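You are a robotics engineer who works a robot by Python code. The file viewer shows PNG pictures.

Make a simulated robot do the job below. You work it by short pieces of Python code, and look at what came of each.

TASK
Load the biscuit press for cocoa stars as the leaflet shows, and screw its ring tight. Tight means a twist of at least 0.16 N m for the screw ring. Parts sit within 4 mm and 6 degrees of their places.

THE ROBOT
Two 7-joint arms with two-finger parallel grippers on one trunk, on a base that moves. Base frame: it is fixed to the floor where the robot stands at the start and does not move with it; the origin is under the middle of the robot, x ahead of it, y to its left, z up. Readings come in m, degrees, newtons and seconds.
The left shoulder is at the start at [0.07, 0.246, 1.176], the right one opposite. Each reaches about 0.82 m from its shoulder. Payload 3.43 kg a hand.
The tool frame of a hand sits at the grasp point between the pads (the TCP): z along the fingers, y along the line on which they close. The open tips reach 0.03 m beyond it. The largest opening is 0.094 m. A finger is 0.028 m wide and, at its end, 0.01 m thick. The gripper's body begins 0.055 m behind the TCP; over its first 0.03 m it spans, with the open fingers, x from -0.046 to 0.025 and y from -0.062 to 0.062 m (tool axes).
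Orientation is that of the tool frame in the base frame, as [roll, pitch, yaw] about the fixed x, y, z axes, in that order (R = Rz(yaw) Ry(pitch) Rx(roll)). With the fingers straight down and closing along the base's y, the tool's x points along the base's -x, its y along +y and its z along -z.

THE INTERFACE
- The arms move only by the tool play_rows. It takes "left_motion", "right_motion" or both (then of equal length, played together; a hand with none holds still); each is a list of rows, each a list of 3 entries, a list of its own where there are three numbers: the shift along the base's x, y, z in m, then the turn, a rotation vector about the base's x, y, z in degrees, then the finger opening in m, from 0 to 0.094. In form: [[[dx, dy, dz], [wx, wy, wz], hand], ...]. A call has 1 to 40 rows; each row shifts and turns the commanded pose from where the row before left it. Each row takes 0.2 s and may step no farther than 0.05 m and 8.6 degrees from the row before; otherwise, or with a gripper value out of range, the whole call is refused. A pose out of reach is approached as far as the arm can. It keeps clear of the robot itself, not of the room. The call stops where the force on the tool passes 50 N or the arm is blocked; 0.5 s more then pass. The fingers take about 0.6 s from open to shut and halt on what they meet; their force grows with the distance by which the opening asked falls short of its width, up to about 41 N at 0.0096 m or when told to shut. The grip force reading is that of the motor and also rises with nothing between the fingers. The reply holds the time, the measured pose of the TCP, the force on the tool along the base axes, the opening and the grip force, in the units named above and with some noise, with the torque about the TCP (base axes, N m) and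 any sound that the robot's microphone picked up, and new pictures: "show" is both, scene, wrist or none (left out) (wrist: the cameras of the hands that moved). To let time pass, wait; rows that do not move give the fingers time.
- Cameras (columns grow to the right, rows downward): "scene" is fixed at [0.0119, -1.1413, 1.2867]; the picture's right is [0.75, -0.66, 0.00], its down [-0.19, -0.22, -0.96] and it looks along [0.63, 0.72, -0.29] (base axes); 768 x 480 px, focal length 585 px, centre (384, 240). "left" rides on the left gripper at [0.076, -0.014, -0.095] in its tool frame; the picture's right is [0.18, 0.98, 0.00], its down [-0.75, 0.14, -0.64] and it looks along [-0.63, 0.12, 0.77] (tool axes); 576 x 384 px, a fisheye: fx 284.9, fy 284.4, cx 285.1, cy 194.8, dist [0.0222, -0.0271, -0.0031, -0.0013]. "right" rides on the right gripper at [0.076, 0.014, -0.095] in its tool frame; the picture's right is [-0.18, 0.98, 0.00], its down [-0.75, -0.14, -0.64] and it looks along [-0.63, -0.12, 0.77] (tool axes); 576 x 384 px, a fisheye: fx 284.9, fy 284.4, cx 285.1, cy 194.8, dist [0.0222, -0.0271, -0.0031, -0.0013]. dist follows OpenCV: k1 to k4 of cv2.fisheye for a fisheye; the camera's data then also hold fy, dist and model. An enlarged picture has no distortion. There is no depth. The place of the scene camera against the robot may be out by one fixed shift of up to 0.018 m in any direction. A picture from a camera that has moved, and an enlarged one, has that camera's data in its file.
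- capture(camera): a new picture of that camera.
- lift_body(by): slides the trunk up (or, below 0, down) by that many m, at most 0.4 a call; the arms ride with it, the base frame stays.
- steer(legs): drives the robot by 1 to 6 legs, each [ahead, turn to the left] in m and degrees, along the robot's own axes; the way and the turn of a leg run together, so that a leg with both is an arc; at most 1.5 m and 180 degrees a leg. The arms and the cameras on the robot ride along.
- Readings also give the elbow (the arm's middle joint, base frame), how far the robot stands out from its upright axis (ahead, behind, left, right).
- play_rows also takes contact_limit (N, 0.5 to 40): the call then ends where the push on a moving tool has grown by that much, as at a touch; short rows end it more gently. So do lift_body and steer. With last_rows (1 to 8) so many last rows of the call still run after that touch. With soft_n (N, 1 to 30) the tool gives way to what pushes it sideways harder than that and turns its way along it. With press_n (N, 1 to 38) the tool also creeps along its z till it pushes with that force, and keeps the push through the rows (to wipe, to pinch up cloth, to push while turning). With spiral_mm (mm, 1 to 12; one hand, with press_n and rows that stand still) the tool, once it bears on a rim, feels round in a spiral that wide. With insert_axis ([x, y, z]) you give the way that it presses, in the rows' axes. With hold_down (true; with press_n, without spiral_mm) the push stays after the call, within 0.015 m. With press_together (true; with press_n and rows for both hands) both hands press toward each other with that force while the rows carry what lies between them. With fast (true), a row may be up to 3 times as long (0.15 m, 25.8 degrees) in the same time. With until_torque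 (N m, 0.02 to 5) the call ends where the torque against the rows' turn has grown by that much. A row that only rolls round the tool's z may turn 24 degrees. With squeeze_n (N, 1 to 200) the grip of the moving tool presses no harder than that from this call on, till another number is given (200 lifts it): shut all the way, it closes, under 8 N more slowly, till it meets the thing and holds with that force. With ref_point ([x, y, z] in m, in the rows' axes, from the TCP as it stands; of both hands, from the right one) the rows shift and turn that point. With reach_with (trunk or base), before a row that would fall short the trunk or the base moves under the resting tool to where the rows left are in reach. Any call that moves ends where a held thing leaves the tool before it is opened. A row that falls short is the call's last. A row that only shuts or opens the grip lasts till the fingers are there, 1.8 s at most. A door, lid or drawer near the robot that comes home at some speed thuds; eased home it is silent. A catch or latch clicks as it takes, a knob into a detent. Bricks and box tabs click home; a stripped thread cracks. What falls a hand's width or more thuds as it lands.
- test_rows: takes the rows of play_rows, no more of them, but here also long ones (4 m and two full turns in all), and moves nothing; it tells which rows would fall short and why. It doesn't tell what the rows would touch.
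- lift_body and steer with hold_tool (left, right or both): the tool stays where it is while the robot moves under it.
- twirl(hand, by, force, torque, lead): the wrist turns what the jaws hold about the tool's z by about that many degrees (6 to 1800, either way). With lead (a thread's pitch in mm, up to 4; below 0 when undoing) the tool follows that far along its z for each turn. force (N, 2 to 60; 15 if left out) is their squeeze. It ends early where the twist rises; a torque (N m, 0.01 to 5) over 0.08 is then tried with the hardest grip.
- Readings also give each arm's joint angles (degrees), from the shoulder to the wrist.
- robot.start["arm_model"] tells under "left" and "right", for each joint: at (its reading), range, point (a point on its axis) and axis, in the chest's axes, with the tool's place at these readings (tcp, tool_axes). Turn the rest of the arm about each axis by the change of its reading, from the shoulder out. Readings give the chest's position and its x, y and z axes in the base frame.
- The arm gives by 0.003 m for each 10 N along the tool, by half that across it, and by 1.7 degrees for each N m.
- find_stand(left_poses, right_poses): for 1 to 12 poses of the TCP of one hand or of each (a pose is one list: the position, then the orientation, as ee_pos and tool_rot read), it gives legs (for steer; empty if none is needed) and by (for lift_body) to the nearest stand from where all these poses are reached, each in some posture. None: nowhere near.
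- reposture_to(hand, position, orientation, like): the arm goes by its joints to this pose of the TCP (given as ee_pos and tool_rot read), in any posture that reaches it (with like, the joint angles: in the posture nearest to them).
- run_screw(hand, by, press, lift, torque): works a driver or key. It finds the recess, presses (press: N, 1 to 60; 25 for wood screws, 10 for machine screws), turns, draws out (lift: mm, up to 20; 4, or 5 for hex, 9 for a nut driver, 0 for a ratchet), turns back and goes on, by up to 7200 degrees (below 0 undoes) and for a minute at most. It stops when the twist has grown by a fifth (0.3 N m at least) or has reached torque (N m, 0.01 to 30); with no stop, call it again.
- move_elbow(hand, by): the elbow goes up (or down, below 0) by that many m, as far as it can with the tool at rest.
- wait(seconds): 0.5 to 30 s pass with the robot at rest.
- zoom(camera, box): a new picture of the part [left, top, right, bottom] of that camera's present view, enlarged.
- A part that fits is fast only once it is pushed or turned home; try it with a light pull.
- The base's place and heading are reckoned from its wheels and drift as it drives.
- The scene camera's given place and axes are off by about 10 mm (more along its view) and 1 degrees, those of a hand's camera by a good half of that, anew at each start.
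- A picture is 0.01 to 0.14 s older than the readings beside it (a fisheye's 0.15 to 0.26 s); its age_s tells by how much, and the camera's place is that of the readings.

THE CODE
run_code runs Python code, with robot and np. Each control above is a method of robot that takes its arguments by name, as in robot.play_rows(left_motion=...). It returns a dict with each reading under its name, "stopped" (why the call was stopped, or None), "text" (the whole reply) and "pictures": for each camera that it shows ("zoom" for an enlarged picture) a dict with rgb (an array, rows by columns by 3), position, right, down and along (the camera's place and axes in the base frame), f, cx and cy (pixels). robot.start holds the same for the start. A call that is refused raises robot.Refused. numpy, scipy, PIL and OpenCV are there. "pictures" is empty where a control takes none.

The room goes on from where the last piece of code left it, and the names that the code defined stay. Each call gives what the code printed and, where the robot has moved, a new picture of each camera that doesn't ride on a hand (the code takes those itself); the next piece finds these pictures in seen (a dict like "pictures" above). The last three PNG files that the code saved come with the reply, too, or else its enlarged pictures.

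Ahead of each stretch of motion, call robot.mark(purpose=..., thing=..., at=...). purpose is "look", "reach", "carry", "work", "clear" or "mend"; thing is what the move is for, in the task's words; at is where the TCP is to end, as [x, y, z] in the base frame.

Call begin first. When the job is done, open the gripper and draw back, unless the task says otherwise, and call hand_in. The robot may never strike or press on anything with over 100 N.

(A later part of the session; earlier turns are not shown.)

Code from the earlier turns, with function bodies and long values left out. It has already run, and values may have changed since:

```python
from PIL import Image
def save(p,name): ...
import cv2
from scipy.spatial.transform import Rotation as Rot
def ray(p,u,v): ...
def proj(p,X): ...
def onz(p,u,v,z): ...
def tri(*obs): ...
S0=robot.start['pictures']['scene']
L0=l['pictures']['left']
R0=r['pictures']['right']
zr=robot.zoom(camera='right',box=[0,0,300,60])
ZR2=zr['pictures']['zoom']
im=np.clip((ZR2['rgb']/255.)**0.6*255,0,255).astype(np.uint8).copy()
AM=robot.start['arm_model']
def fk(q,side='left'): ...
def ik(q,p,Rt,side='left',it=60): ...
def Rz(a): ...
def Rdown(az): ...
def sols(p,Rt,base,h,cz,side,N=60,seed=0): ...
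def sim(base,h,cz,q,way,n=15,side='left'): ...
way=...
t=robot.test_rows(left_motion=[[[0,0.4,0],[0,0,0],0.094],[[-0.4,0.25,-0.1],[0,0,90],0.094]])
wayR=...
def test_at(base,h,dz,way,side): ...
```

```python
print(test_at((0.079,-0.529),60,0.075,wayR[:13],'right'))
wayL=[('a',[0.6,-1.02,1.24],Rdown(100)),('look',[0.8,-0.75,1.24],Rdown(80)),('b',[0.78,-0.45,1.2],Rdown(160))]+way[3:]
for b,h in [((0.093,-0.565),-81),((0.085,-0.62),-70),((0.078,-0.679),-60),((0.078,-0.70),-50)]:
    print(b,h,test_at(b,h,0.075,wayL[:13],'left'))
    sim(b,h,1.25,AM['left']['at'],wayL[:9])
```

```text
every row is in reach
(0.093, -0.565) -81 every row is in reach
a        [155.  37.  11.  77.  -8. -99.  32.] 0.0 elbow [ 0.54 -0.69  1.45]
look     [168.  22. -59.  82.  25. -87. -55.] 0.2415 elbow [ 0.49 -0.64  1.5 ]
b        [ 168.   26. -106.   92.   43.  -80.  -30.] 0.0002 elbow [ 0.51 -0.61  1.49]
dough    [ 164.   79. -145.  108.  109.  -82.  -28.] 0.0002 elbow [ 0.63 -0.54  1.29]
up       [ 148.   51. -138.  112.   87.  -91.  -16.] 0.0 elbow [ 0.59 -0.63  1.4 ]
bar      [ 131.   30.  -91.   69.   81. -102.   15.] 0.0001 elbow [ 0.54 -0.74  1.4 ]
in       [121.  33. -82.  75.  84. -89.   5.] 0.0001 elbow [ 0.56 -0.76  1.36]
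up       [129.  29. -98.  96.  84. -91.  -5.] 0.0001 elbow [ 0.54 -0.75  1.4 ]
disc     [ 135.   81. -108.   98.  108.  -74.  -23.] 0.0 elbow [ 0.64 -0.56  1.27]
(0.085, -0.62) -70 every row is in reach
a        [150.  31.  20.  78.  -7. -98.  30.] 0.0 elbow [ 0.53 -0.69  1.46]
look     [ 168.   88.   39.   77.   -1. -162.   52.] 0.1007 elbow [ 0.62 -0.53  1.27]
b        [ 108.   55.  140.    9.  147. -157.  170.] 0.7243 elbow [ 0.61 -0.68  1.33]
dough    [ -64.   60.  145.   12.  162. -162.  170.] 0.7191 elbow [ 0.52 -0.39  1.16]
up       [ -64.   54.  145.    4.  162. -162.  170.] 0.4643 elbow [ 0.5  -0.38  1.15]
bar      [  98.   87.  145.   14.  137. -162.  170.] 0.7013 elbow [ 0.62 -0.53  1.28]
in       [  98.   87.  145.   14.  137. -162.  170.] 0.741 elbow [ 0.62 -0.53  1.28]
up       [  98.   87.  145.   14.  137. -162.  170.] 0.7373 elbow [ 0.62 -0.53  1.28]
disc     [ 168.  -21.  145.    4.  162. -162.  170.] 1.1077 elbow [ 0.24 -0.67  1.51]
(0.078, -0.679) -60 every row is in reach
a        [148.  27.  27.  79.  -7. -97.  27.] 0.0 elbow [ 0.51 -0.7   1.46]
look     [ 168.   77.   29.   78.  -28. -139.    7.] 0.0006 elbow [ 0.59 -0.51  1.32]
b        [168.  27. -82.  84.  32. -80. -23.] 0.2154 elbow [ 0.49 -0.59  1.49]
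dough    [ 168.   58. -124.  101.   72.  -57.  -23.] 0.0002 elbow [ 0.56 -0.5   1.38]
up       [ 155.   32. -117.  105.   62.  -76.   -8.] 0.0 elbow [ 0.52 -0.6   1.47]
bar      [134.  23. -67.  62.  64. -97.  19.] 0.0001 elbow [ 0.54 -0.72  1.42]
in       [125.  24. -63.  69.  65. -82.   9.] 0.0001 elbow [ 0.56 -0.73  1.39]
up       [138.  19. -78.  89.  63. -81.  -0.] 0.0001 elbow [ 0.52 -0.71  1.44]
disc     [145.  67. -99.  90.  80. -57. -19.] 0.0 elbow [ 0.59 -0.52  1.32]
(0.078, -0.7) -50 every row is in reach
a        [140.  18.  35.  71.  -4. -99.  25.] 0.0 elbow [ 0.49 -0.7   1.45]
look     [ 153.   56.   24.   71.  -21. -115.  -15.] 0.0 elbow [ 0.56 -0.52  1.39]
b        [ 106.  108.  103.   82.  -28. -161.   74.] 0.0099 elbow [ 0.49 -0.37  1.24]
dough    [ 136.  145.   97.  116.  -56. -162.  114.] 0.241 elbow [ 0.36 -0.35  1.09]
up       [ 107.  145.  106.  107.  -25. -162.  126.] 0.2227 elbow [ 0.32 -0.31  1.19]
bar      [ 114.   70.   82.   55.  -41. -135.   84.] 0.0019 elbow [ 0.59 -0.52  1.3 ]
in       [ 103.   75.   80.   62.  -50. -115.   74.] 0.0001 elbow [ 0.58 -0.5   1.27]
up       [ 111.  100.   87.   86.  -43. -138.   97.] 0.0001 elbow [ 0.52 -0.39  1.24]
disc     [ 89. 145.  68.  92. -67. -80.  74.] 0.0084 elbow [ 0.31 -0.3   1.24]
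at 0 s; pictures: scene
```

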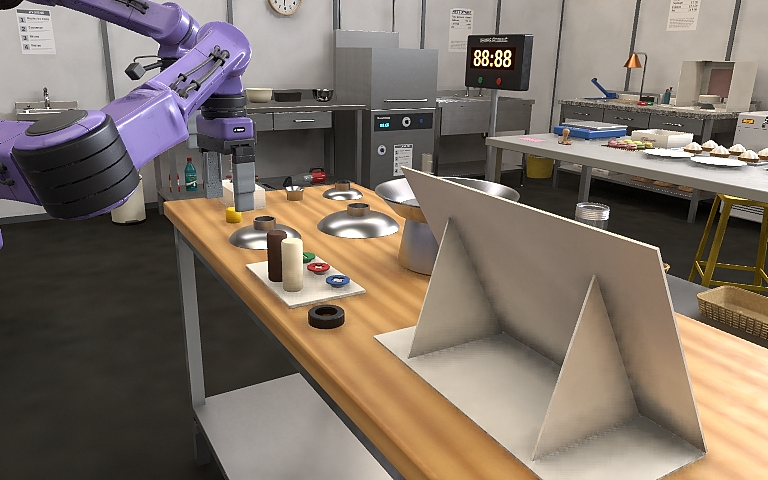

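```python
robot.mark(purpose='reach',thing='biscuit press and its parts (drive to the stand)',at=[0.26,-1.03,1.225])
o=robot.lift_body(by=0.08); print(o['text'])
o=robot.steer(legs=[[0,-92],[0.587,22]]); print(o['text'])
ST=o
L1=robot.capture(camera='left')['pictures']['left']; save(L1,'l.png')
print({k:v for k,v in o['pictures']['scene'].items() if k!='rgb'})
```

```text
time_s: 1.7
left_ee_pos: [0.4809, 0.0042, 1.2243]
left_tool_rot: [179.8, -0.1, 179.9]
left_contact_force: [-0.5, -0.2, 0.0]
left_moment: [0.0, 0.0, -0.01]
left_finger_gap: 0.094
left_finger_force: 0.0
left_joint angles: [151.2, -3.1, 38.5, 84.8, 8.3, -84.4, 65.7]
left_elbow: [0.2285, 0.2095, 1.4942]
right_ee_pos: [0.413, -0.3242, 1.1799]
right_tool_rot: [179.9, -0.2, -180.0]
right_contact_force: [0.2, -0.7, -1.1]
right_moment: [-0.03, 0.0, 0.0]
right_finger_gap: 0.0941
right_finger_force: 0.0
right_joint angles: [92.6, 77.0, 107.2, 119.0, 49.3, 136.1, 172.6]
right_elbow: [0.1595, -0.5211, 1.2676]
trunk travel left (down, up): [-0.836, 0.004]
robot x, y, heading: [0.0038, -0.0039, -0.1]
stands out: [0.538, 0.272, 0.309, 0.592]
chest position: [-0.0, 0.0006, 1.2557]
chest axes: [[1.0, 0.0, -0.0005], [0.0, 1.0, 0.0003], [0.0005, -0.0003, 1.0]]
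time_s: 9.4
left_ee_pos: [0.234, -1.0155, 1.2261]
left_tool_rot: [-180.0, -0.2, 108.8]
left_contact_force: [-0.1, -0.5, -0.1]
left_moment: [0.04, -0.01, -0.01]
left_finger_gap: 0.094
left_finger_force: 0.1
left_joint angles: [151.3, -3.1, 38.5, 84.7, 8.4, -84.5, 65.6]
left_elbow: [0.3488, -0.7095, 1.4973]
right_ee_pos: [-0.0981, -1.0583, 1.1805]
right_tool_rot: [179.9, -0.1, 108.8]
right_contact_force: [-0.2, 0.5, 0.8]
right_moment: [0.02, 0.03, 0.01]
right_finger_gap: 0.0941
right_finger_force: 0.1
right_joint angles: [92.7, 77.0, 107.1, 119.0, 49.3, 136.2, 172.5]
right_elbow: [-0.368, -0.8839, 1.267]
trunk travel left (down, up): [-0.835, 0.005]
robot x, y, heading: [0.0729, -0.5613, -71.2]
stands out: [0.538, 0.272, 0.31, 0.592]
chest position: [0.0749, -0.5624, 1.2564]
chest axes: [[0.3222, -0.9467, -0.001], [0.9467, 0.3222, 0.0001], [0.0002, -0.001, 1.0]]
{'position': array([ 0.0119, -1.1413,  1.2867]), 'right': array([ 0.7538, -0.6571,  0.    ]), 'down': array([-0.1927, -0.221 , -0.956 ]), 'along': array([ 0.6282,  0.7207, -0.2932]), 'f': 585.4, 'cx': 384.0, 'cy': 240.0, 'age_s': 0.105}
at 9 s; pictures: scene, l.png
```

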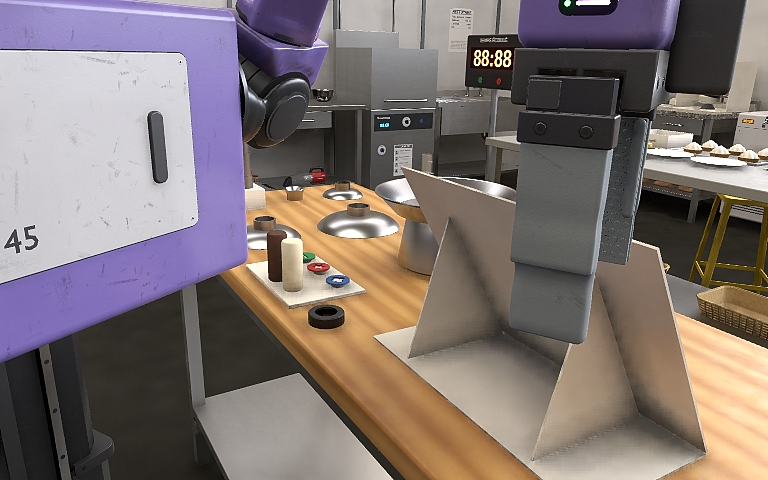

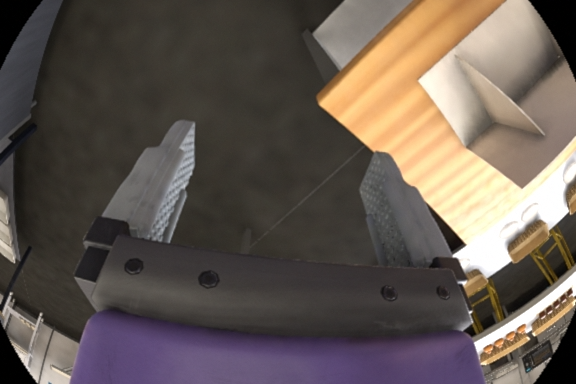

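```python
S1=o['pictures']['scene']
def RR(e): return Rot.from_euler('xyz',e,degrees=True).as_matrix()
def pose(st): return np.array(st['left_ee_pos']),RR(st['left_tool_rot'])
P,R=pose(ST)
for loc in ([0.014,-0.057,0.03],[-0.014,-0.057,0.03],[-0.014,0.047,0.03],[0.014,0.057,0.03],[-0.014,0.057,0.03]): print(loc,proj(S1,P+R@loc))
print('corner',tri((S0,659,248),(L1,523,187)),'gusset top',tri((S0,595,276),(L1,545,136)),'gusset bot',tri((S0,533,459),(L1,455,55)))
P0,R0_=pose(robot.start)
CAMP=np.array([0.076,-0.014,-0.095]); CAMR=R0_.T@np.array([L0['right'],L0['down'],L0['along']]).T
print(R0_.T@(L0['position']-P0),R.T@(L1['position']-P),CAMR)
def vcam(P,R):
    c={k:v for k,v in L0.items() if k!='rgb'}; M=R@CAMR
    c.update(position=P+R@CAMP,right=M[:,0],down=M[:,1],along=M[:,2]); return c
mask=np.zeros((384,576),np.uint8); cv2.circle(mask,(285,195),300,1,-1)
cv2.fillPoly(mask,[np.array([(60,384),(72,280),(95,218),(145,148),(176,120),(197,120),(195,170),(172,242),(378,264),(358,188),(374,150),(392,152),(425,195),(465,262),(500,384)])],0)
A=np.array([0.575,-0.533,1.14]);B=np.array([0.481,-0.945,1.14]);Dn=np.array([0.142,-0.032,-0.25])
G=[A+s*(B-A)+t_*Dn for s in np.linspace(0.03,0.97,8) for t_ in np.linspace(0.03,0.97,5)]
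def vis(P,R):
    c=vcam(P,R);n=0
    for g in G:
        u=proj(c,g)
        if (g-c['position'])@c['along']>0 and 0<=u[0]<576 and 0<=u[1]<384 and mask[int(u[1]),int(u[0])]: n+=1
    return n/len(G)
res=[];sh=np.array([0.331,-0.549,1.256])
for x in (0.68,0.74,0.8):
  for y in (-0.95,-0.8,-0.65,-0.5,-0.4):
    for z in (1.2,1.26):
      for az in (60,80,100,120,150,180,210,240,260):
        for tl in (0,15,30):
          for rl in (-20,0,20):
            Rt=Rdown(az)@Rot.from_euler('yx',[-tl,rl],degrees=True).as_matrix(); p=np.array([x,y,z])
            w=p-0.19*Rt[:,2]
            if np.linalg.norm(w-sh)<0.59: res.append((vis(p,Rt),x,y,z,az,tl,rl))
res.sort(key=lambda a:-a[0]+0.001*(abs(a[5])+abs(a[6])))
for a in res[:25]: print(a)
print([a for a in res if a[5]==0 and a[6]==0][:8])
```

```text
[0.014, -0.057, 0.03] [502.9147 316.6996]
[-0.014, -0.057, 0.03] [580.623  333.9155]
[-0.014, 0.047, 0.03] [627.8324 252.5252]
[0.014, 0.057, 0.03] [574.6351 238.9331]
[-0.014, 0.057, 0.03] [630.932  247.1814]
corner (array([ 0.4823, -0.9457,  1.1405]), [0.0011, 0.0011]) gusset top (array([ 0.5232, -0.8735,  1.0868]), [0.0034, 0.0034]) gusset bot (array([ 0.4555, -0.866 ,  0.9039]), [0.0036, 0.0036])
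[ 0.0769 -0.0136 -0.0956] [ 0.077  -0.0157 -0.0952] [[ 0.1845 -0.7542 -0.6302]
 [ 0.9829  0.1426  0.1172]
 [ 0.0015 -0.641   0.7675]]
(1.0, 0.68, -0.5, 1.26, 120, 15, 0)
(1.0, 0.74, -0.5, 1.2, 120, 15, 0)
(1.0, 0.74, -0.4, 1.2, 120, 15, 0)
(1.0, 0.74, -0.4, 1.26, 120, 15, 0)
(1.0, 0.8, -0.4, 1.26, 120, 15, 0)
(1.0, 0.68, -0.5, 1.2, 150, 0, 20)
(1.0, 0.68, -0.5, 1.26, 150, 0, 20)
(1.0, 0.68, -0.4, 1.2, 150, 0, 20)
(1.0, 0.68, -0.4, 1.26, 150, 0, 20)
(1.0, 0.68, -0.4, 1.2, 60, 30, 0)
(1.0, 0.68, -0.4, 1.2, 120, 30, 0)
(1.0, 0.68, -0.4, 1.26, 60, 30, 0)
(1.0, 0.68, -0.4, 1.26, 80, 30, 0)
(1.0, 0.68, -0.4, 1.26, 120, 30, 0)
(1.0, 0.74, -0.4, 1.2, 60, 30, 0)
(1.0, 0.74, -0.4, 1.2, 120, 30, 0)
(1.0, 0.74, -0.4, 1.26, 60, 30, 0)
(1.0, 0.8, -0.4, 1.26, 100, 30, 0)
(1.0, 0.68, -0.5, 1.2, 120, 15, -20)
(1.0, 0.68, -0.5, 1.26, 120, 15, -20)
(1.0, 0.68, -0.4, 1.2, 120, 15, -20)
(1.0, 0.68, -0.4, 1.26, 120, 15, -20)
(1.0, 0.68, -0.4, 1.26, 150, 15, 20)
(1.0, 0.8, -0.4, 1.2, 120, 15, 20)
(1.0, 0.8, -0.4, 1.26, 120, 15, 20)
[(0.925, 0.74, -0.5, 1.26, 120, 0, 0), (0.925, 0.8, -0.5, 1.26, 120, 0, 0), (0.925, 0.8, -0.4, 1.26, 120, 0, 0), (0.875, 0.68, -0.95, 1.2, 210, 0, 0), (0.875, 0.68, -0.95, 1.26, 210, 0, 0), (0.875, 0.68, -0.5, 1.26, 150, 0, 0), (0.85, 0.68, -0.4, 1.26, 150, 0, 0), (0.825, 0.74, -0.5, 1.2, 120, 0, 0)]
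at 9 s; pictures: none, as the robot has not moved
```

```python
from scipy.interpolate import PchipInterpolator
def mkrows(way,gap,step=0.045,rstep=8.0,start=None,ease=True,gap0=None):
    P,R=start if start is not None else pose(ST)
    ps=[P]+[np.array(w[0],float) for w in way]; Rs=[R]+[w[1] for w in way]
    ws=[Rot.from_matrix(Rs[i+1]@Rs[i].T).as_rotvec() for i in range(len(way))]
    d=[max(np.linalg.norm(ps[i+1]-ps[i])/step,np.degrees(np.linalg.norm(ws[i]))/rstep,1e-3) for i in range(len(way))]
    T=np.r_[0,np.cumsum(d)]; f=PchipInterpolator(T,np.array(ps))
    def Rat(t):
        i=min(np.searchsorted(T,t,side='right')-1,len(way)-1); return Rot.from_rotvec(ws[i]*(t-T[i])/d[i]).as_matrix()@Rs[i]
    tt=np.linspace(0,T[-1],600); pp=f(tt); idx=np.minimum(np.searchsorted(T,(tt[1:]+tt[:-1])/2)-1,len(way)-1)
    rr=np.array([np.degrees(np.linalg.norm(ws[i]))/d[i] for i in idx])*np.diff(tt)/rstep
    s=np.r_[0,np.cumsum(np.maximum(np.maximum(np.linalg.norm(np.diff(pp,axis=0),axis=1)/step,rr),1e-9))]
    n=int(np.ceil(s[-1]+(1 if ease and s[-1]>0.4 else 0))); wgt=np.ones(n)
    if ease and n>2: wgt[0]=wgt[-1]=0.5
    ts=np.interp(np.r_[0,np.cumsum(wgt)]/wgt.sum()*s[-1],s,tt); rows=[]
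    for a,b in zip(ts[:-1],ts[1:]):
        rows.append([(f(b)-f(a)).tolist(),np.degrees(Rot.from_matrix(Rat(b)@Rat(a).T).as_rotvec()).tolist(),float(gap)])
    return rows
def rep(o):
    print('t',o['time_s'],'stop',o['stopped'],'pos',o['left_ee_pos'],'rot',o['left_tool_rot'],'F',o['left_contact_force'],'M',o['left_moment'],'gap',o['left_finger_gap'],o['left_finger_force'],'\n  q',o['left_joint angles'],'elbow',o['left_elbow'],'chest',o['chest position'])
    ex={k:v for k,v in o.items() if k not in robot.start}
    if ex: print('  ',ex)
def play(rows,**kw):
    global ST
    ST=robot.play_rows(left_motion=rows,**kw); rep(ST); return ST
def Rt(az,tl=0,rl=0): return Rdown(az)@Rot.from_euler('yx',[-tl,rl],degrees=True).as_matrix()
def cap(cam='left',name=None):
    p=robot.capture(camera=cam)['pictures'][cam]
    if name: save(p,name)
    return p
def zoom(cam,box,name=None):
    p=robot.zoom(camera=cam,box=[int(b) for b in box])['pictures']['zoom']
    if name: save(p,name)
    return p
rows=mkrows([([0.55,-1.0,1.23],Rt(112,3)),([0.76,-0.8,1.23],Rt(116,8)),([0.77,-0.52,1.22],Rt(120,13))],0.094)
tr=robot.test_rows(left_motion=rows); print(len(rows),tr['text'])
if 'every row' in tr['text']:
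    robot.mark(purpose='look',thing='leaflet (on the way to the tray)',at=[0.77,-0.52,1.22])
    play(rows)
    L2=cap('left','l.png')
```

```text
22 every row is in reach
t 14.8 stop None pos [0.7696, -0.519, 1.2171] rot [179.9, 13.2, 119.9] F [-0.2, -1.2, 1.1] M [0.03, -0.01, 0.0] gap 0.094 0.1 
  q [167.2, 14.7, -84.3, 100.2, 47.7, -73.7, -64.7] elbow [0.4486, -0.5725, 1.5197] chest [0.0751, -0.5619, 1.255]
   {"left joints allow a turn about the tool's z of": [110.0, -240.0]}
at 15 s; pictures: scene, l.png
```

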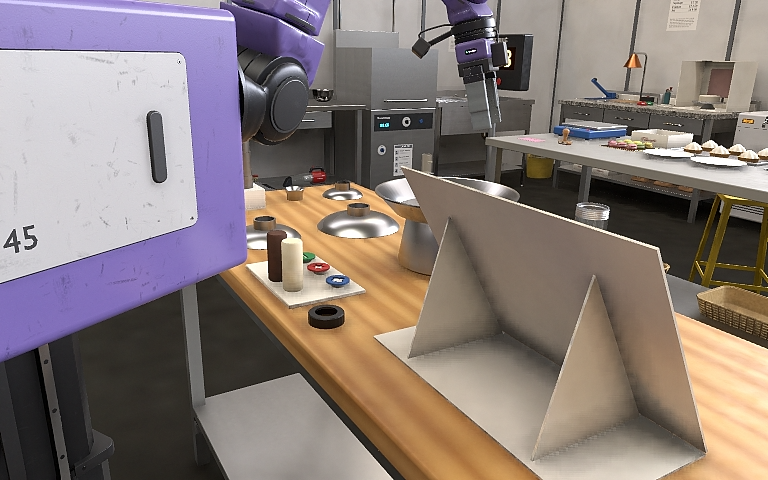

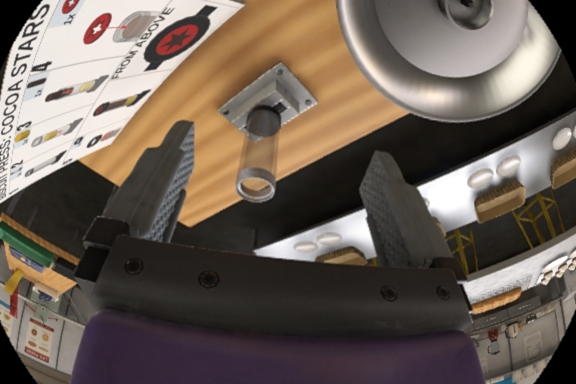

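```python
def projN(p,X):
    d=X-np.array(p['position']); c=np.stack([d@p['right'],d@p['down'],d@p['along']],-1)
    if p.get('model')=='fisheye':
        r=np.hypot(c[...,0],c[...,1]); th=np.arctan2(r,c[...,2]); k=p['dist']
        rd=th*(1+k[0]*th**2+k[1]*th**4+k[2]*th**6+k[3]*th**8)
        return np.stack([p['cx']+p['f']*rd*c[...,0]/r,p['cy']+p['fy']*rd*c[...,1]/r],-1)
    return np.stack([p['cx']+p['f']*c[...,0]/c[...,2],p['cy']+p['f']*c[...,1]/c[...,2]],-1)
Zs=[zoom('left',b) for b in ([0,0,250,200],[0,130,60,205],[0,80,60,150],[40,100,120,180],[30,50,110,130],[80,60,160,140],[0,20,70,90],[40,0,130,70],[110,0,240,90],[0,160,30,200],[20,140,60,180],[50,125,90,165],[10,115,50,155],[45,100,85,140])]
W,H=1400,1000
ss,tt=np.meshgrid(np.linspace(1.06,-0.06,W),np.linspace(-0.06,1.06,H))
X=A+ss[...,None]*(B-A)+tt[...,None]*Dn
out=np.zeros((H,W,3),np.uint8)
for Z in [L2]+sorted(Zs,key=lambda z:z['f']):
    u=projN(Z,X).astype(np.float32); h,w=Z['rgb'].shape[:2]
    ok=(u[...,0]>=1)&(u[...,0]<w-2)&(u[...,1]>=1)&(u[...,1]<h-2)
    im=cv2.remap(Z['rgb'],u[...,0],u[...,1],cv2.INTER_CUBIC); out[ok]=im[ok]
Image.fromarray(out).save('leaf.png')
print([z['f'] for z in Zs])
ZB=zoom('left',[205,95,315,215],'zb.png')
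```

```text
[265.0, 878.3, 705.3, 979.0, 738.3, 1151.8, 347.9, 355.7, 804.0, 1591.6, 1521.7, 1920.3, 1251.2, 1707.2]
at 15 s; pictures: leaf.png, zb.png
```

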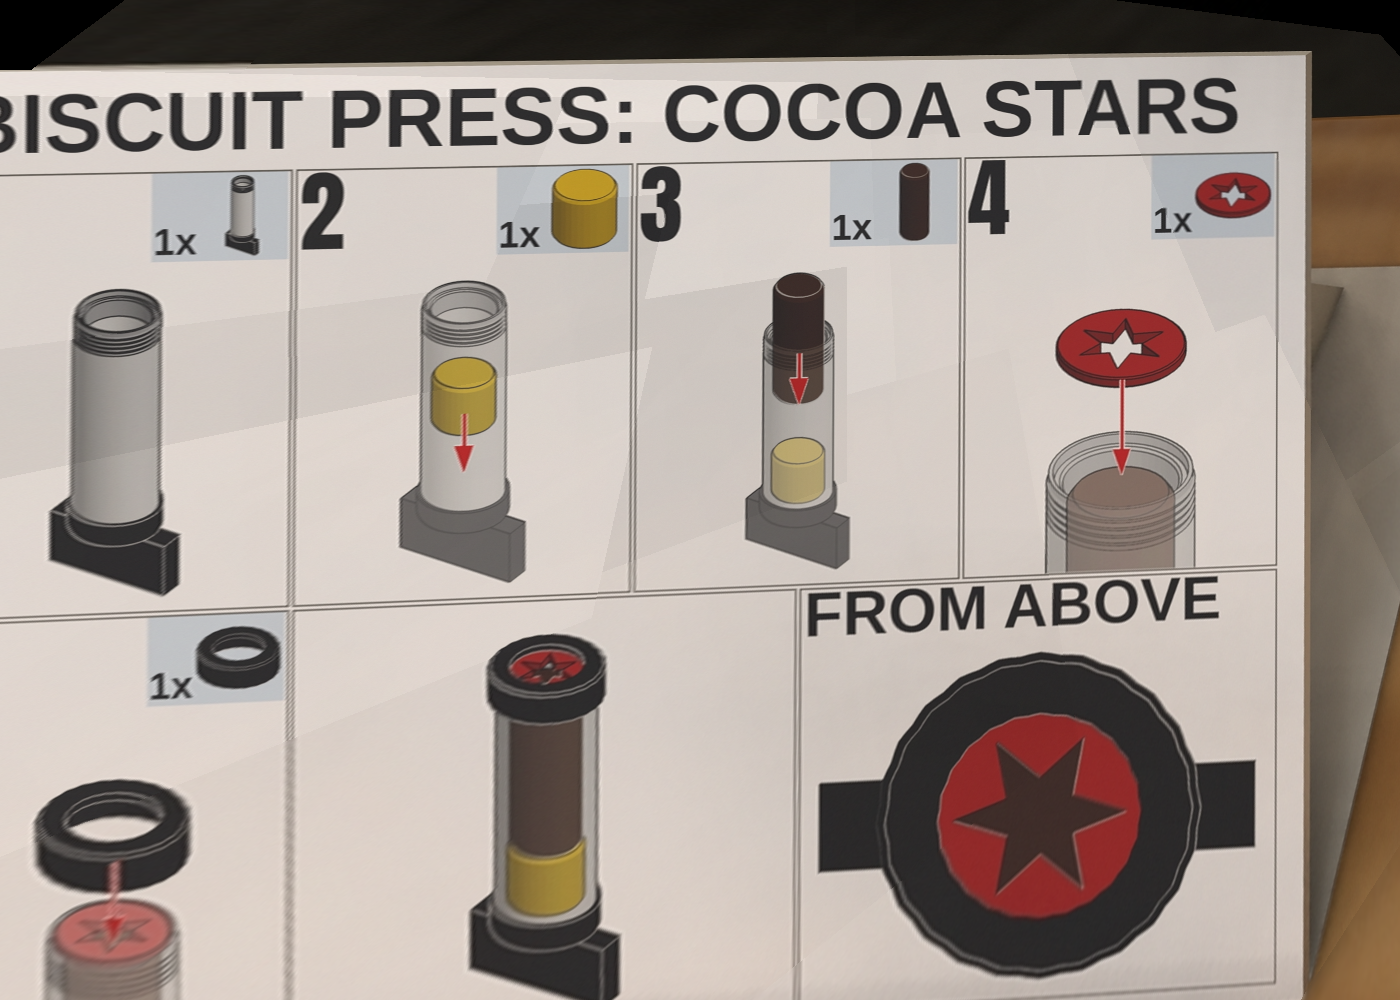

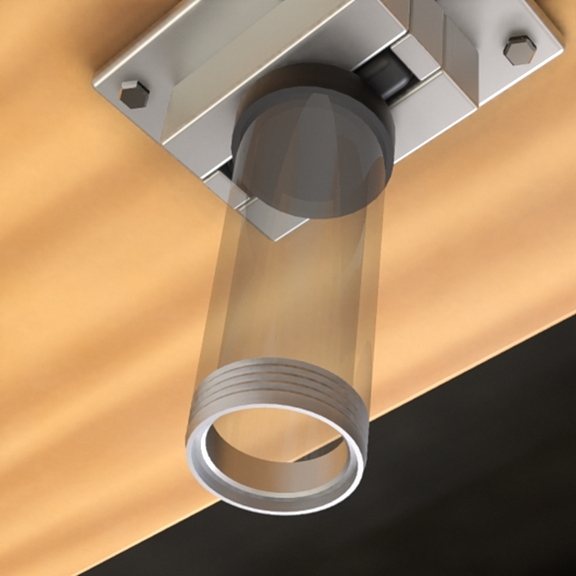

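```python
W,H=1400,1000
ss,tt=np.meshgrid(np.linspace(1.2,-0.06,W),np.linspace(-0.06,1.25,H))
X=A+ss[...,None]*(B-A)+tt[...,None]*Dn
out=np.zeros((H,W,3),np.uint8)
for Z in [L2]+sorted(Zs,key=lambda z:z['f']):
    u=projN(Z,X).astype(np.float32); h,w=Z['rgb'].shape[:2]
    ok=(u[...,0]>=1)&(u[...,0]<w-2)&(u[...,1]>=1)&(u[...,1]<h-2)
    im=cv2.remap(Z['rgb'],u[...,0],u[...,1],cv2.INTER_CUBIC); out[ok]=im[ok]
Image.fromarray(out).save('leaf.png')
SP=zoom('scene',[200,160,328,260],'z1.png')
ST2=ST
print('piston',tri((S0,233,214),(R0,559,191)),onz(S0,233,220,0.885),onz(R0,556,188,0.89))
print('white box',onz(S0,240,211,0.885),onz(S0,266,207,0.885),onz(L0,440,236,0.885))
print('barrel top',tri((S0,592,206),(ZB,276,459)))
print('easel corner',tri((S0,401,168),(Zs[0],*proj(Zs[0],A+0.01*(B-A)))))
print(proj(L0,[0.66,0.2,0.9]))
save(Zs[0],'z2.png')
```

```text
piston (array([0.6397, 0.1399, 0.929 ]), [0.0019, 0.0019]) [0.6908 0.2428 0.885 ] [0.6698 0.1857 0.89  ]
white box [0.751  0.3183 0.885 ] [0.8296 0.3117 0.885 ] [0.7467 0.3845 0.885 ]
barrel top (array([ 0.852 , -0.6821,  1.0718]), [0.0057, 0.0057])
easel corner (array([ 0.5732, -0.5361,  1.1404]), [0.0014, 0.0014])
[382.7579 197.8566]
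at 15 s; pictures: leaf.png, z1.png, z2.png
```

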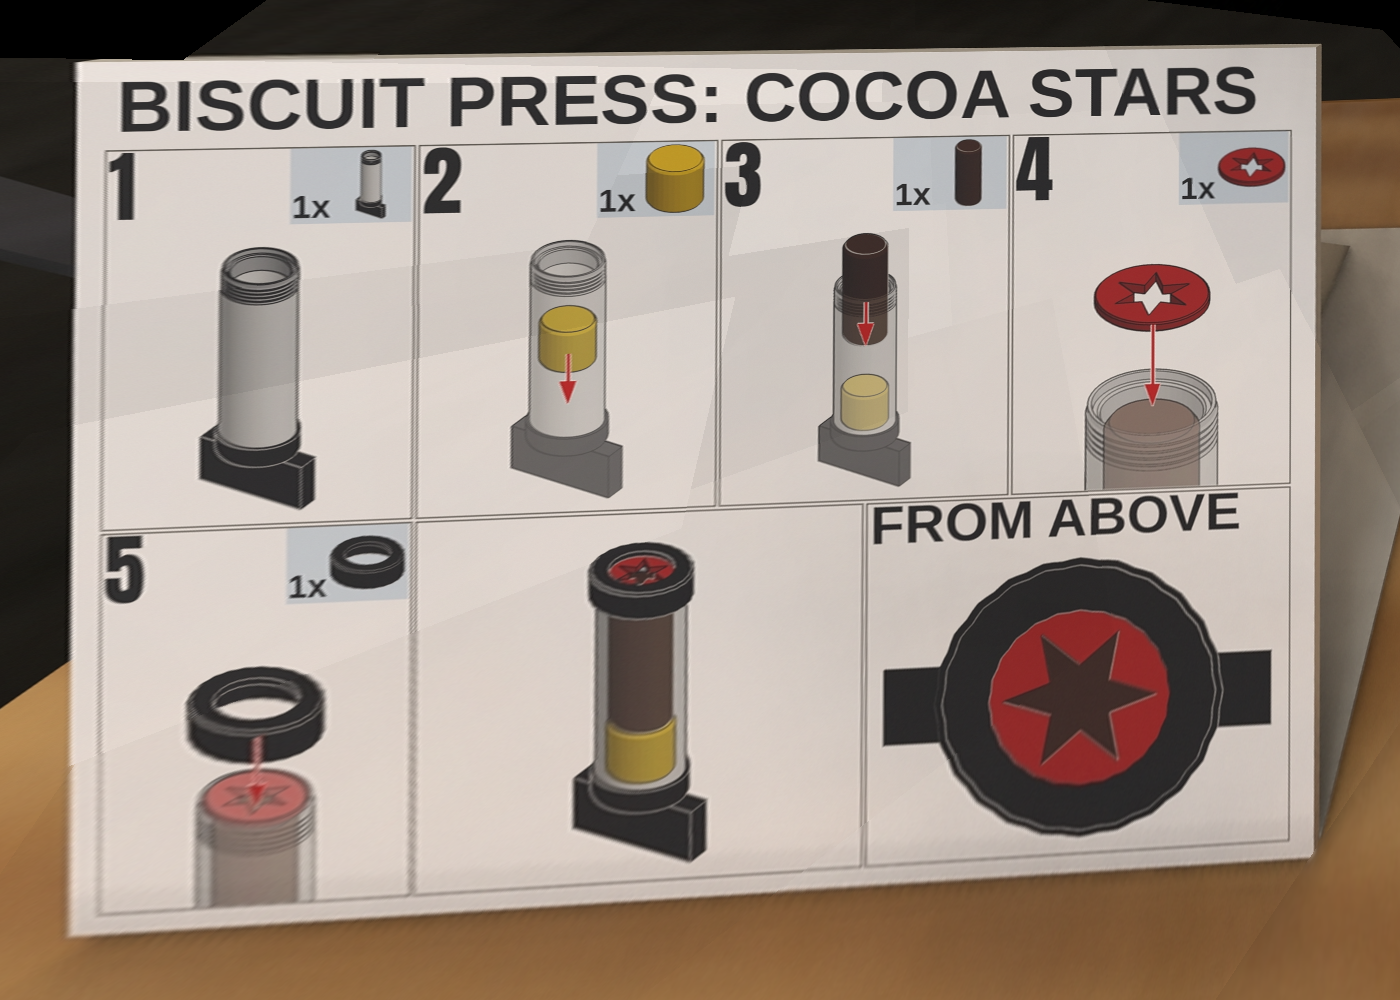

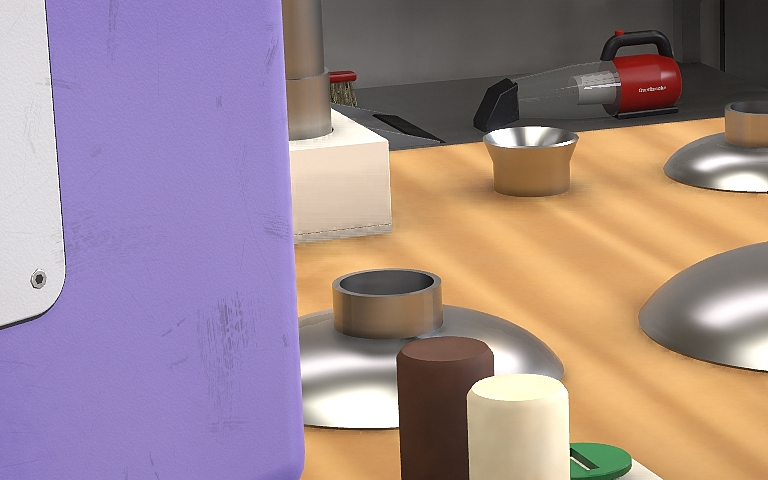

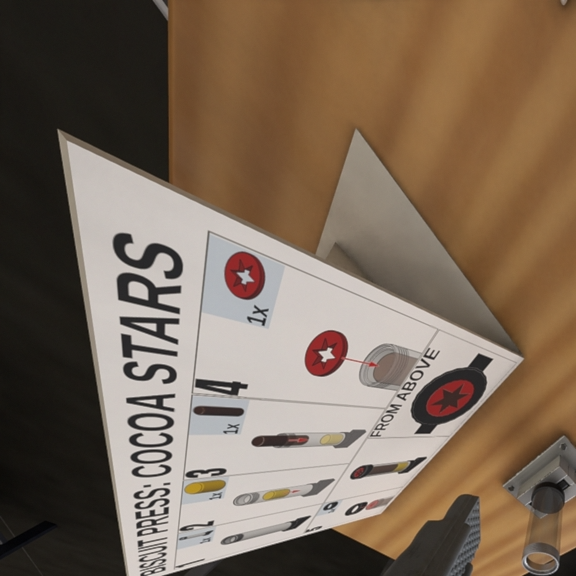

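```python
F1=zoom('left',[125,110,225,210],'z1.png'); F2=zoom('left',[335,140,435,240],'z2.png')
F3=zoom('left',[205,55,325,145],'z3.png')
```

```text
at 15 s; pictures: z1.png, z2.png, z3.png
```

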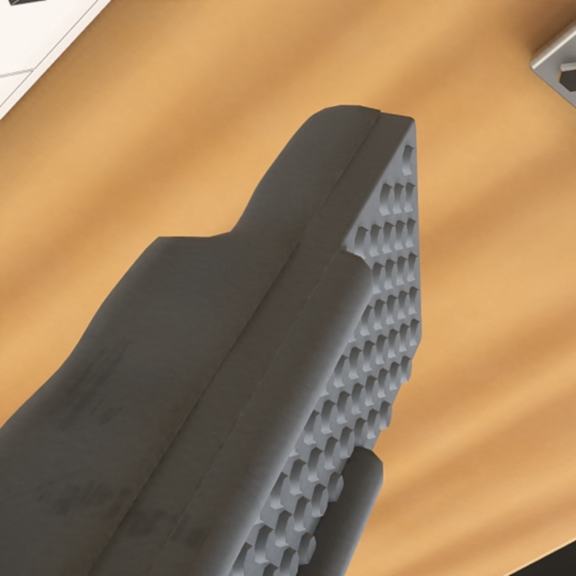

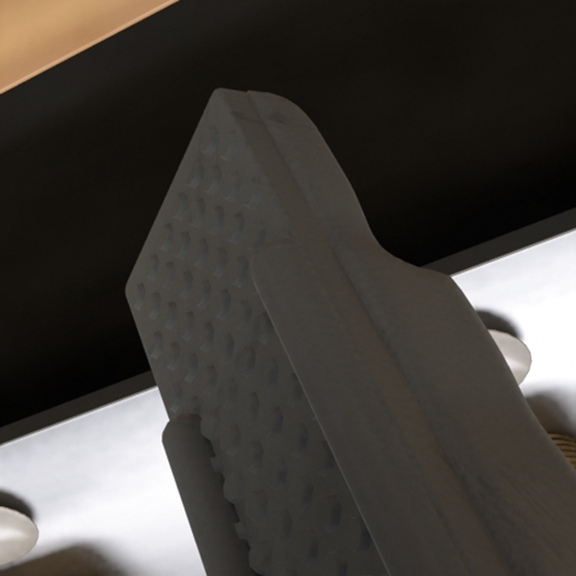

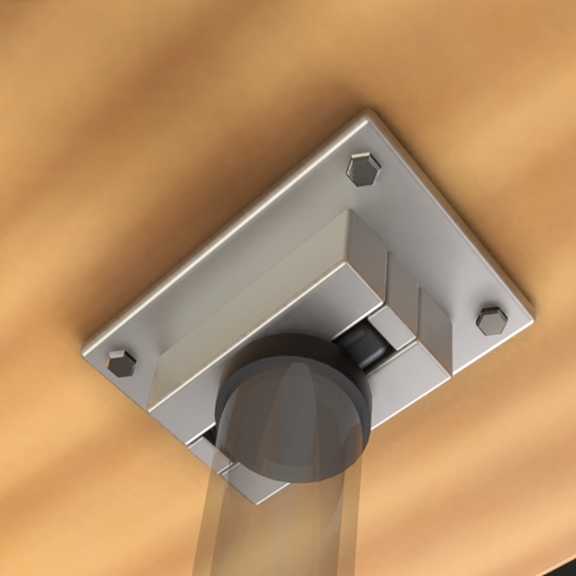

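```python
from scipy.optimize import least_squares
def ortho(M):
    u,s,v=np.linalg.svd(M); return u@v
CAMR0=ortho(np.array([[0.1835,-0.7545,-0.630],[0.983,0.141,0.1176],[0,-0.641,0.7676]])); CAMP0=np.array([0.0763,-0.0142,-0.0953])
def camat(p,P,R,cal=None):
    cal=CAL if cal is None else cal
    M=R@Rot.from_rotvec(cal[3:6]).as_matrix()@CAMR0; c=dict(p)
    c.update(position=P+R@(CAMP0+cal[:3]),right=M[:,0],down=M[:,1],along=M[:,2]); return c
def toolof(p):
    M=ortho(np.array([p['right'],p['down'],p['along']]).T); R=M@CAMR0.T
    return np.array(p['position'])-R@CAMP0,R
def intool(p,cal=None): return camat(p,np.zeros(3),np.eye(3),cal)
FOBS=[(F1,414,119,1,-1),(F1,422,337,-1,-1),(F2,217,88,1,1),(F2,126,291,-1,1)]
def fres(cal,w,g,zt_):
    r=[]
    for p,u,v,sx,sy in FOBS:
        r+=list((proj(intool(p,cal),[sx*w,sy*g,zt_])-[u,v])/2.0)
    return r+[(w-0.0135)/0.001,(g-0.047)/0.0005,(zt_-0.03)/0.0007]+list(cal[:3]/0.004)+list(cal[3:6]/np.radians(0.5))
s=least_squares(lambda x:fres(x[:6],*x[6:]),np.r_[np.zeros(6),0.0135,0.047,0.03])
print(s.x[:3],np.degrees(s.x[3:6]),s.x[6:],s.fun); CAL=s.x[:6]
print(np.sqrt(np.diag(np.linalg.inv(s.jac.T@s.jac))))
print([toolof(z)[0] for z in Zs[:6]], toolof(F3)[0], ST['left_ee_pos'])
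print([Rot.from_matrix(toolof(z)[1]).as_euler('xyz',degrees=True) for z in Zs[:6]])
```

```text
[ 0.0017  0.0008 -0.    ] [-0.0337  0.0756  0.2508] [0.0134 0.047  0.03  ] [ 0.0878 -0.393  -0.0865  0.3435  0.0338  0.4213 -0.0343 -0.3872 -0.0824
 -0.0723  0.0011  0.4298  0.2064 -0.0065 -0.0674  0.1512  0.5016]
[0.0013 0.0012 0.0015 0.0064 0.0077 0.004  0.0002 0.0005 0.0007]
[array([ 0.7702, -0.5194,  1.2172]), array([ 0.7702, -0.5194,  1.2172]), array([ 0.7702, -0.5194,  1.2172]), array([ 0.7702, -0.5194,  1.2172]), array([ 0.7702, -0.5194,  1.2172]), array([ 0.7702, -0.5194,  1.2172])] [ 0.7702 -0.5194  1.2172] [0.7696, -0.519, 1.2171]
[array([179.8615,  13.2497, 120.0063]), array([179.8615,  13.2497, 120.0063]), array([179.8615,  13.2497, 120.0063]), array([179.8615,  13.2497, 120.0063]), array([179.8615,  13.2497, 120.0063]), array([179.8615,  13.2497, 120.0063])]
at 15 s; pictures: none, as the robot has not moved
```

```python
def C(p,cal=None): return camat(p,*toolof(p),cal)
robot.mark(purpose='reach',thing='yellow piston',at=[0.67,0.19,0.93])
ST=robot.steer(legs=[[-0.55,-15]]); rep(ST); print(ST['robot x, y, heading'])
SP=zoom('scene',[190,150,318,250],'z1.png')
L3=cap('left','l.png')
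rows=mkrows([([0.66,0.05,1.17],Rt(150,4)),([0.665,0.175,1.04],Rt(172))],0.066)
tr=robot.test_rows(left_motion=rows); print(len(rows),tr['text'])
```

```text
t 18.3 stop None pos [0.6544, -0.1803, 1.2188] rot [179.9, 13.4, 104.8] F [0.4, 0.3, -0.8] M [-0.02, -0.01, -0.01] gap 0.094 0.1 
  q [167.3, 14.7, -84.2, 100.2, 47.7, -73.6, -64.8] elbow [0.3287, -0.1505, 1.519] chest [-0.0267, -0.0396, 1.2562]
[-0.0294, -0.0395, -86.3]
11 every row is in reach
at 18 s; pictures: scene, z1.png, l.png
```

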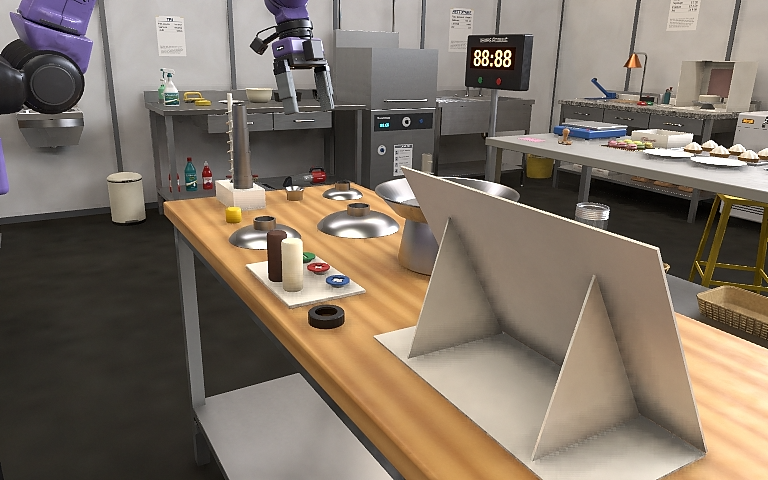

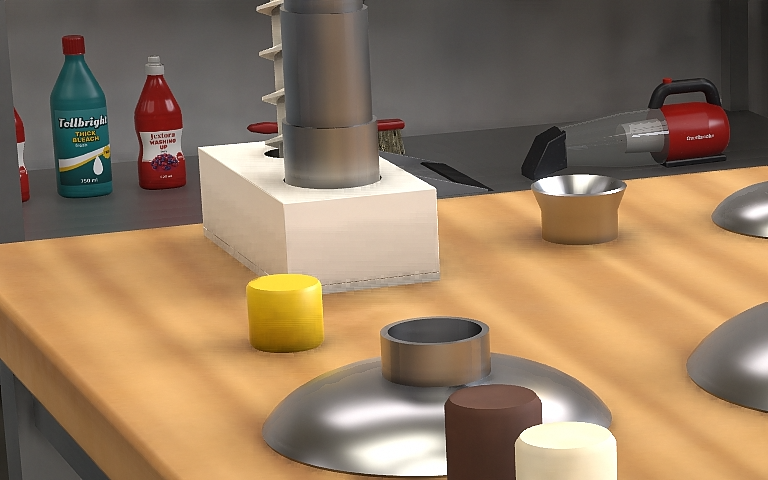

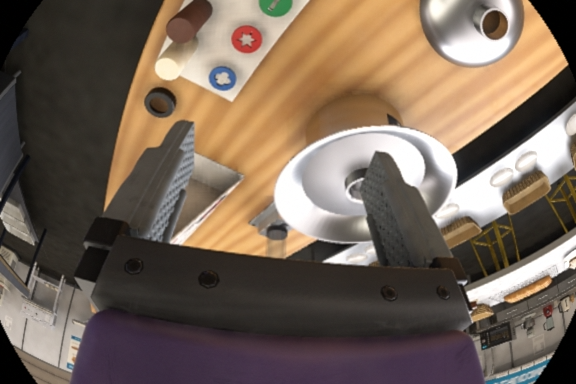

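```python
T3=zoom('left',[140,0,280,125],'z1.png')
print(onz(SP,286,341,0.895),onz(SP,288,294,0.895),onz(SP,440,278,0.895))
rows=mkrows([([0.655,0.03,1.17],Rt(150,4)),([0.66,0.17,1.04],Rt(172))],0.066)
play(rows)
L4=cap('left','l.png')
```

```text
[0.6703 0.198  0.895 ] [0.719  0.2901 0.895 ] [0.8031 0.2667 0.895 ]
t 21.4 stop None pos [0.6584, 0.1671, 1.0374] rot [180.0, 0.0, 172.0] F [-0.2, -0.6, 0.2] M [0.0, -0.01, 0.01] gap 0.066 0.1 
  q [149.8, 67.9, -122.2, 82.1, 89.3, -81.5, -49.9] elbow [0.5002, -0.1096, 1.338] chest [-0.0276, -0.0415, 1.2559]
   {"left joints allow a turn about the tool's z of": [120.0, -220.0]}
at 21 s; pictures: scene, z1.png, l.png
```

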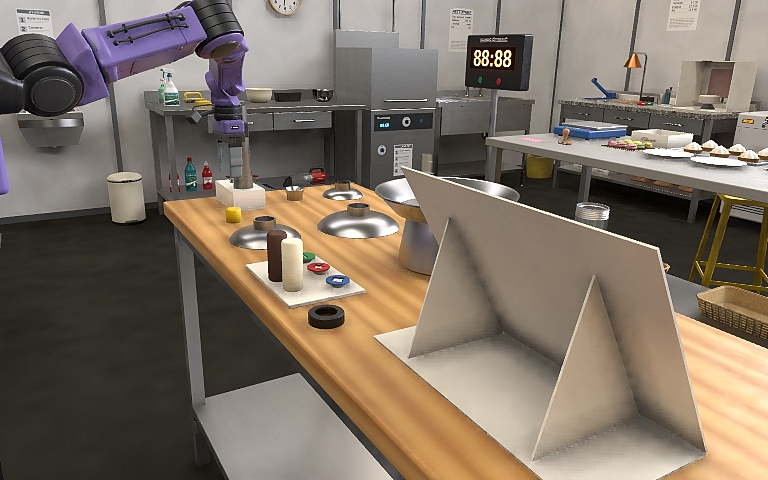

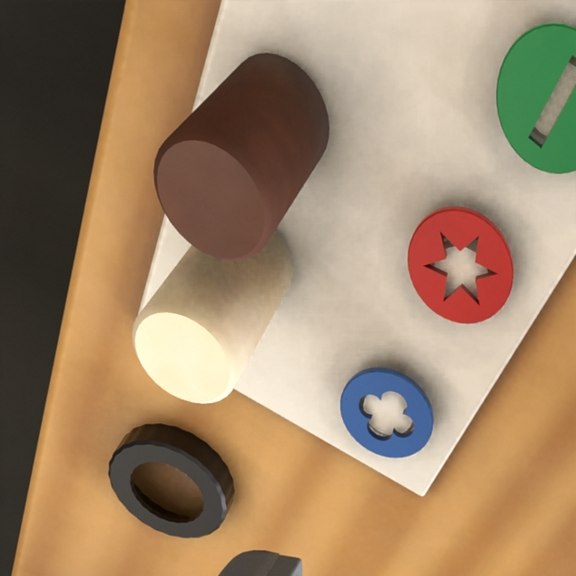

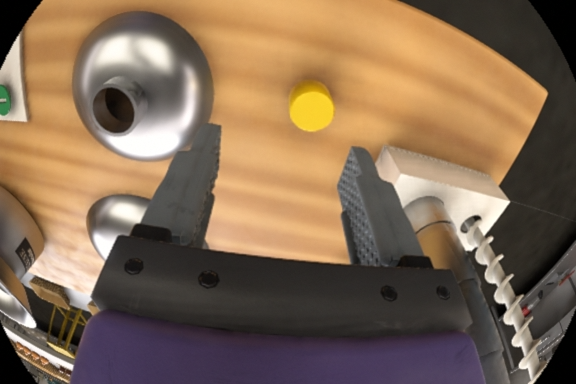

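```python
Z4=zoom('left',[270,65,355,150]); 
def contour(p,test):
    hsv=cv2.cvtColor(cv2.GaussianBlur(p['rgb'],(0,0),1.0),cv2.COLOR_RGB2HSV).astype(int)
    m=test(hsv[...,0],hsv[...,1],hsv[...,2]).astype(np.uint8)
    m=cv2.morphologyEx(m,cv2.MORPH_OPEN,np.ones((3,3),np.uint8))
    cs,_=cv2.findContours(m,cv2.RETR_EXTERNAL,cv2.CHAIN_APPROX_NONE); return max(cs,key=cv2.contourArea)[:,0,:].astype(float)
def circ(c,r,n=120):
    a=np.linspace(0,2*np.pi,n,endpoint=False); return np.array(c)+r*np.stack([np.cos(a),np.sin(a),0*a],-1)
def draw(p,sets,name,cols=((255,0,0),(0,255,0),(0,128,255),(255,0,255),(0,255,255))):
    im=p['rgb'].copy()
    for i,X in enumerate(sets):
        u=projN(p,np.array(X)) if np.shape(X)[-1]==3 else X
        for a in u: cv2.circle(im,(int(round(a[0])),int(round(a[1]))),1,cols[i%len(cols)],-1)
    Image.fromarray(im).save(name)
save(Z4,'z1.png')
G4=zoom('left',[0,70,45,130],'z2.png')
print(onz(C(L4),312,110,0.913))
```

```text
[0.671  0.1919 0.913 ]
at 21 s; pictures: z1.png, z2.png
```

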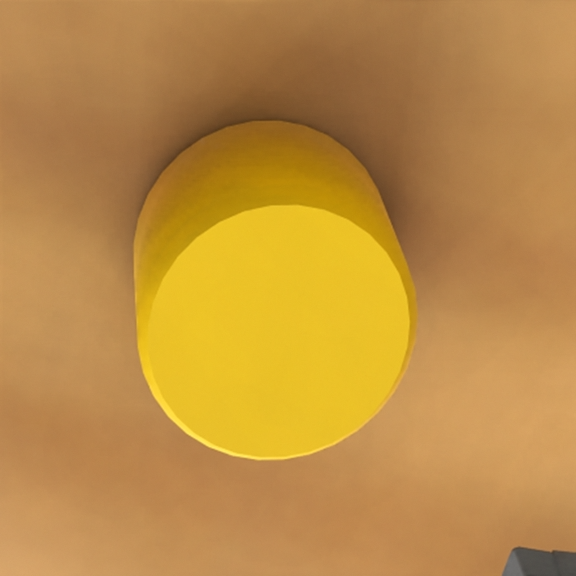

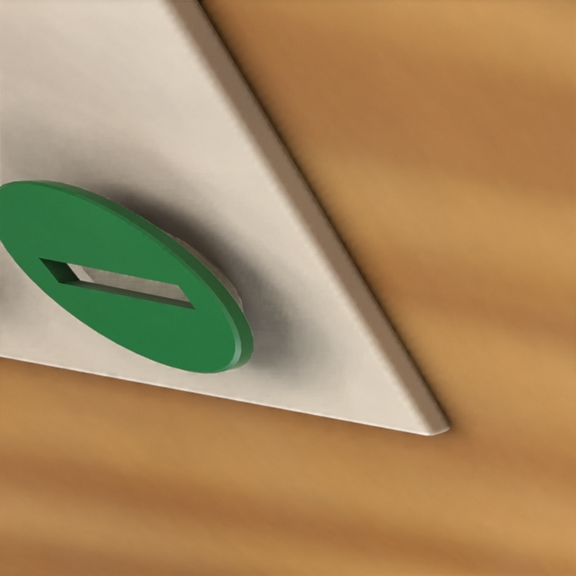

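```python
def fitc(p,uv,z):
    X=np.array([onz(p,u,v,z) for u,v in uv]); A_=np.c_[2*X[:,:2],np.ones(len(X))]
    s=np.linalg.lstsq(A_,(X[:,:2]**2).sum(1),rcond=None)[0]; r=np.sqrt(s[2]+s[0]**2+s[1]**2)
    return np.r_[s[:2],z],round(r,5),round(float(np.std(np.linalg.norm(X[:,:2]-s[:2],axis=1))),5)
print('slot',tri((C(T3),528,136),(C(G4),39,257)),tri((C(T3),541,148),(C(G4),60,283)))
top=[(290,205),(409,318),(268,457),(149,342),(200,236),(375,240),(372,410),(182,425)]
bot=[(268,121),(200,140),(335,138),(165,172),(365,170)]
for z in (0.908,0.913,0.918): print(fitc(C(Z4),top,z))
for z in (0.88,0.885,0.89): print(fitc(C(Z4),bot,z))
print('barrel out',fitc(C(ZB),[(186,455),(270,404),(365,462),(282,515),(210,418),(335,420)],1.068),'in',fitc(C(ZB),[(192,452),(360,465),(280,511),(268,408)],1.068),'bore',fitc(C(ZB),[(207,440),(351,452),(281,494),(230,478),(330,482)],1.064))
print('disc',fitc(C(T3),[(408,260),(455,209),(513,270),(467,323)],0.902))
print('ring',fitc(C(T3),[(109,477),(160,442),(229,500),(180,537)],0.902))
print('cocoa',fitc(C(T3),[(157,185),(200,141),(269,215),(228,259)],0.98))
```

```text
slot (array([ 0.6302, -0.2081,  0.8963]), [0.001, 0.001]) (array([ 0.6362, -0.2096,  0.8962]), [0.001, 0.001])
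(array([0.6748, 0.1933, 0.908 ]), np.float64(0.01813), 0.00017)
(array([0.6727, 0.1926, 0.913 ]), np.float64(0.01773), 0.00017)
(array([0.6706, 0.192 , 0.918 ]), np.float64(0.01733), 0.00017)
(array([0.6729, 0.1928, 0.88  ]), np.float64(0.01867), 0.00011)
(array([0.671 , 0.1923, 0.885 ]), np.float64(0.0183), 0.00011)
(array([0.6692, 0.1918, 0.89  ]), np.float64(0.01793), 0.00011)
barrel out (array([ 0.8597, -0.6924,  1.068 ]), np.float64(0.02566), 0.00036) in (array([ 0.8595, -0.6925,  1.068 ]), np.float64(0.02385), 6e-05) bore (array([ 0.8595, -0.6921,  1.064 ]), np.float64(0.02058), 0.00033)
disc (array([ 0.6205, -0.2618,  0.902 ]), np.float64(0.02202), 0.0)
ring (array([ 0.5152, -0.4333,  0.902 ]), np.float64(0.02979), 0.0005)
cocoa (array([ 0.5418, -0.2434,  0.98  ]), np.float64(0.01691), 0.00034)
at 21 s; pictures: none, as the robot has not moved
```

```python
play(mkrows([([0.671,0.190,0.99],Rt(172)),([0.673,0.193,0.96],Rt(172))],0.058))
Z5=zoom('left',[200,85,370,215],'z1.png')
print(toolof(Z5)[0])
g=ST['left_finger_gap']/2
print([proj(intool(Z5),[sx*0.0134,sy*g,0.03]) for sx,sy in ((1,-1),(-1,-1),(1,1),(-1,1))])
SP2=zoom('scene',[190,160,318,240],'z2.png')
```

```text
t 22.5 stop None pos [0.6734, 0.1945, 0.9621] rot [180.0, 0.0, 172.0] F [0.4, 0.1, 0.0] M [0.03, 0.02, 0.0] gap 0.058 0.0 
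  q [148.6, 81.9, -120.4, 70.0, 95.0, -78.8, -49.7] elbow [0.5132, -0.0718, 1.2752] chest [-0.0276, -0.0415, 1.2557]
   {"left joints allow a turn about the tool's z of": [120.0, -220.0]}
[0.6756 0.1948 0.9628]
[array([109.7876, 220.7236]), array([101.4179, 364.0398]), array([476.7834, 281.1662]), array([429.7576, 412.0195])]
at 22 s; pictures: scene, z1.png, z2.png
```

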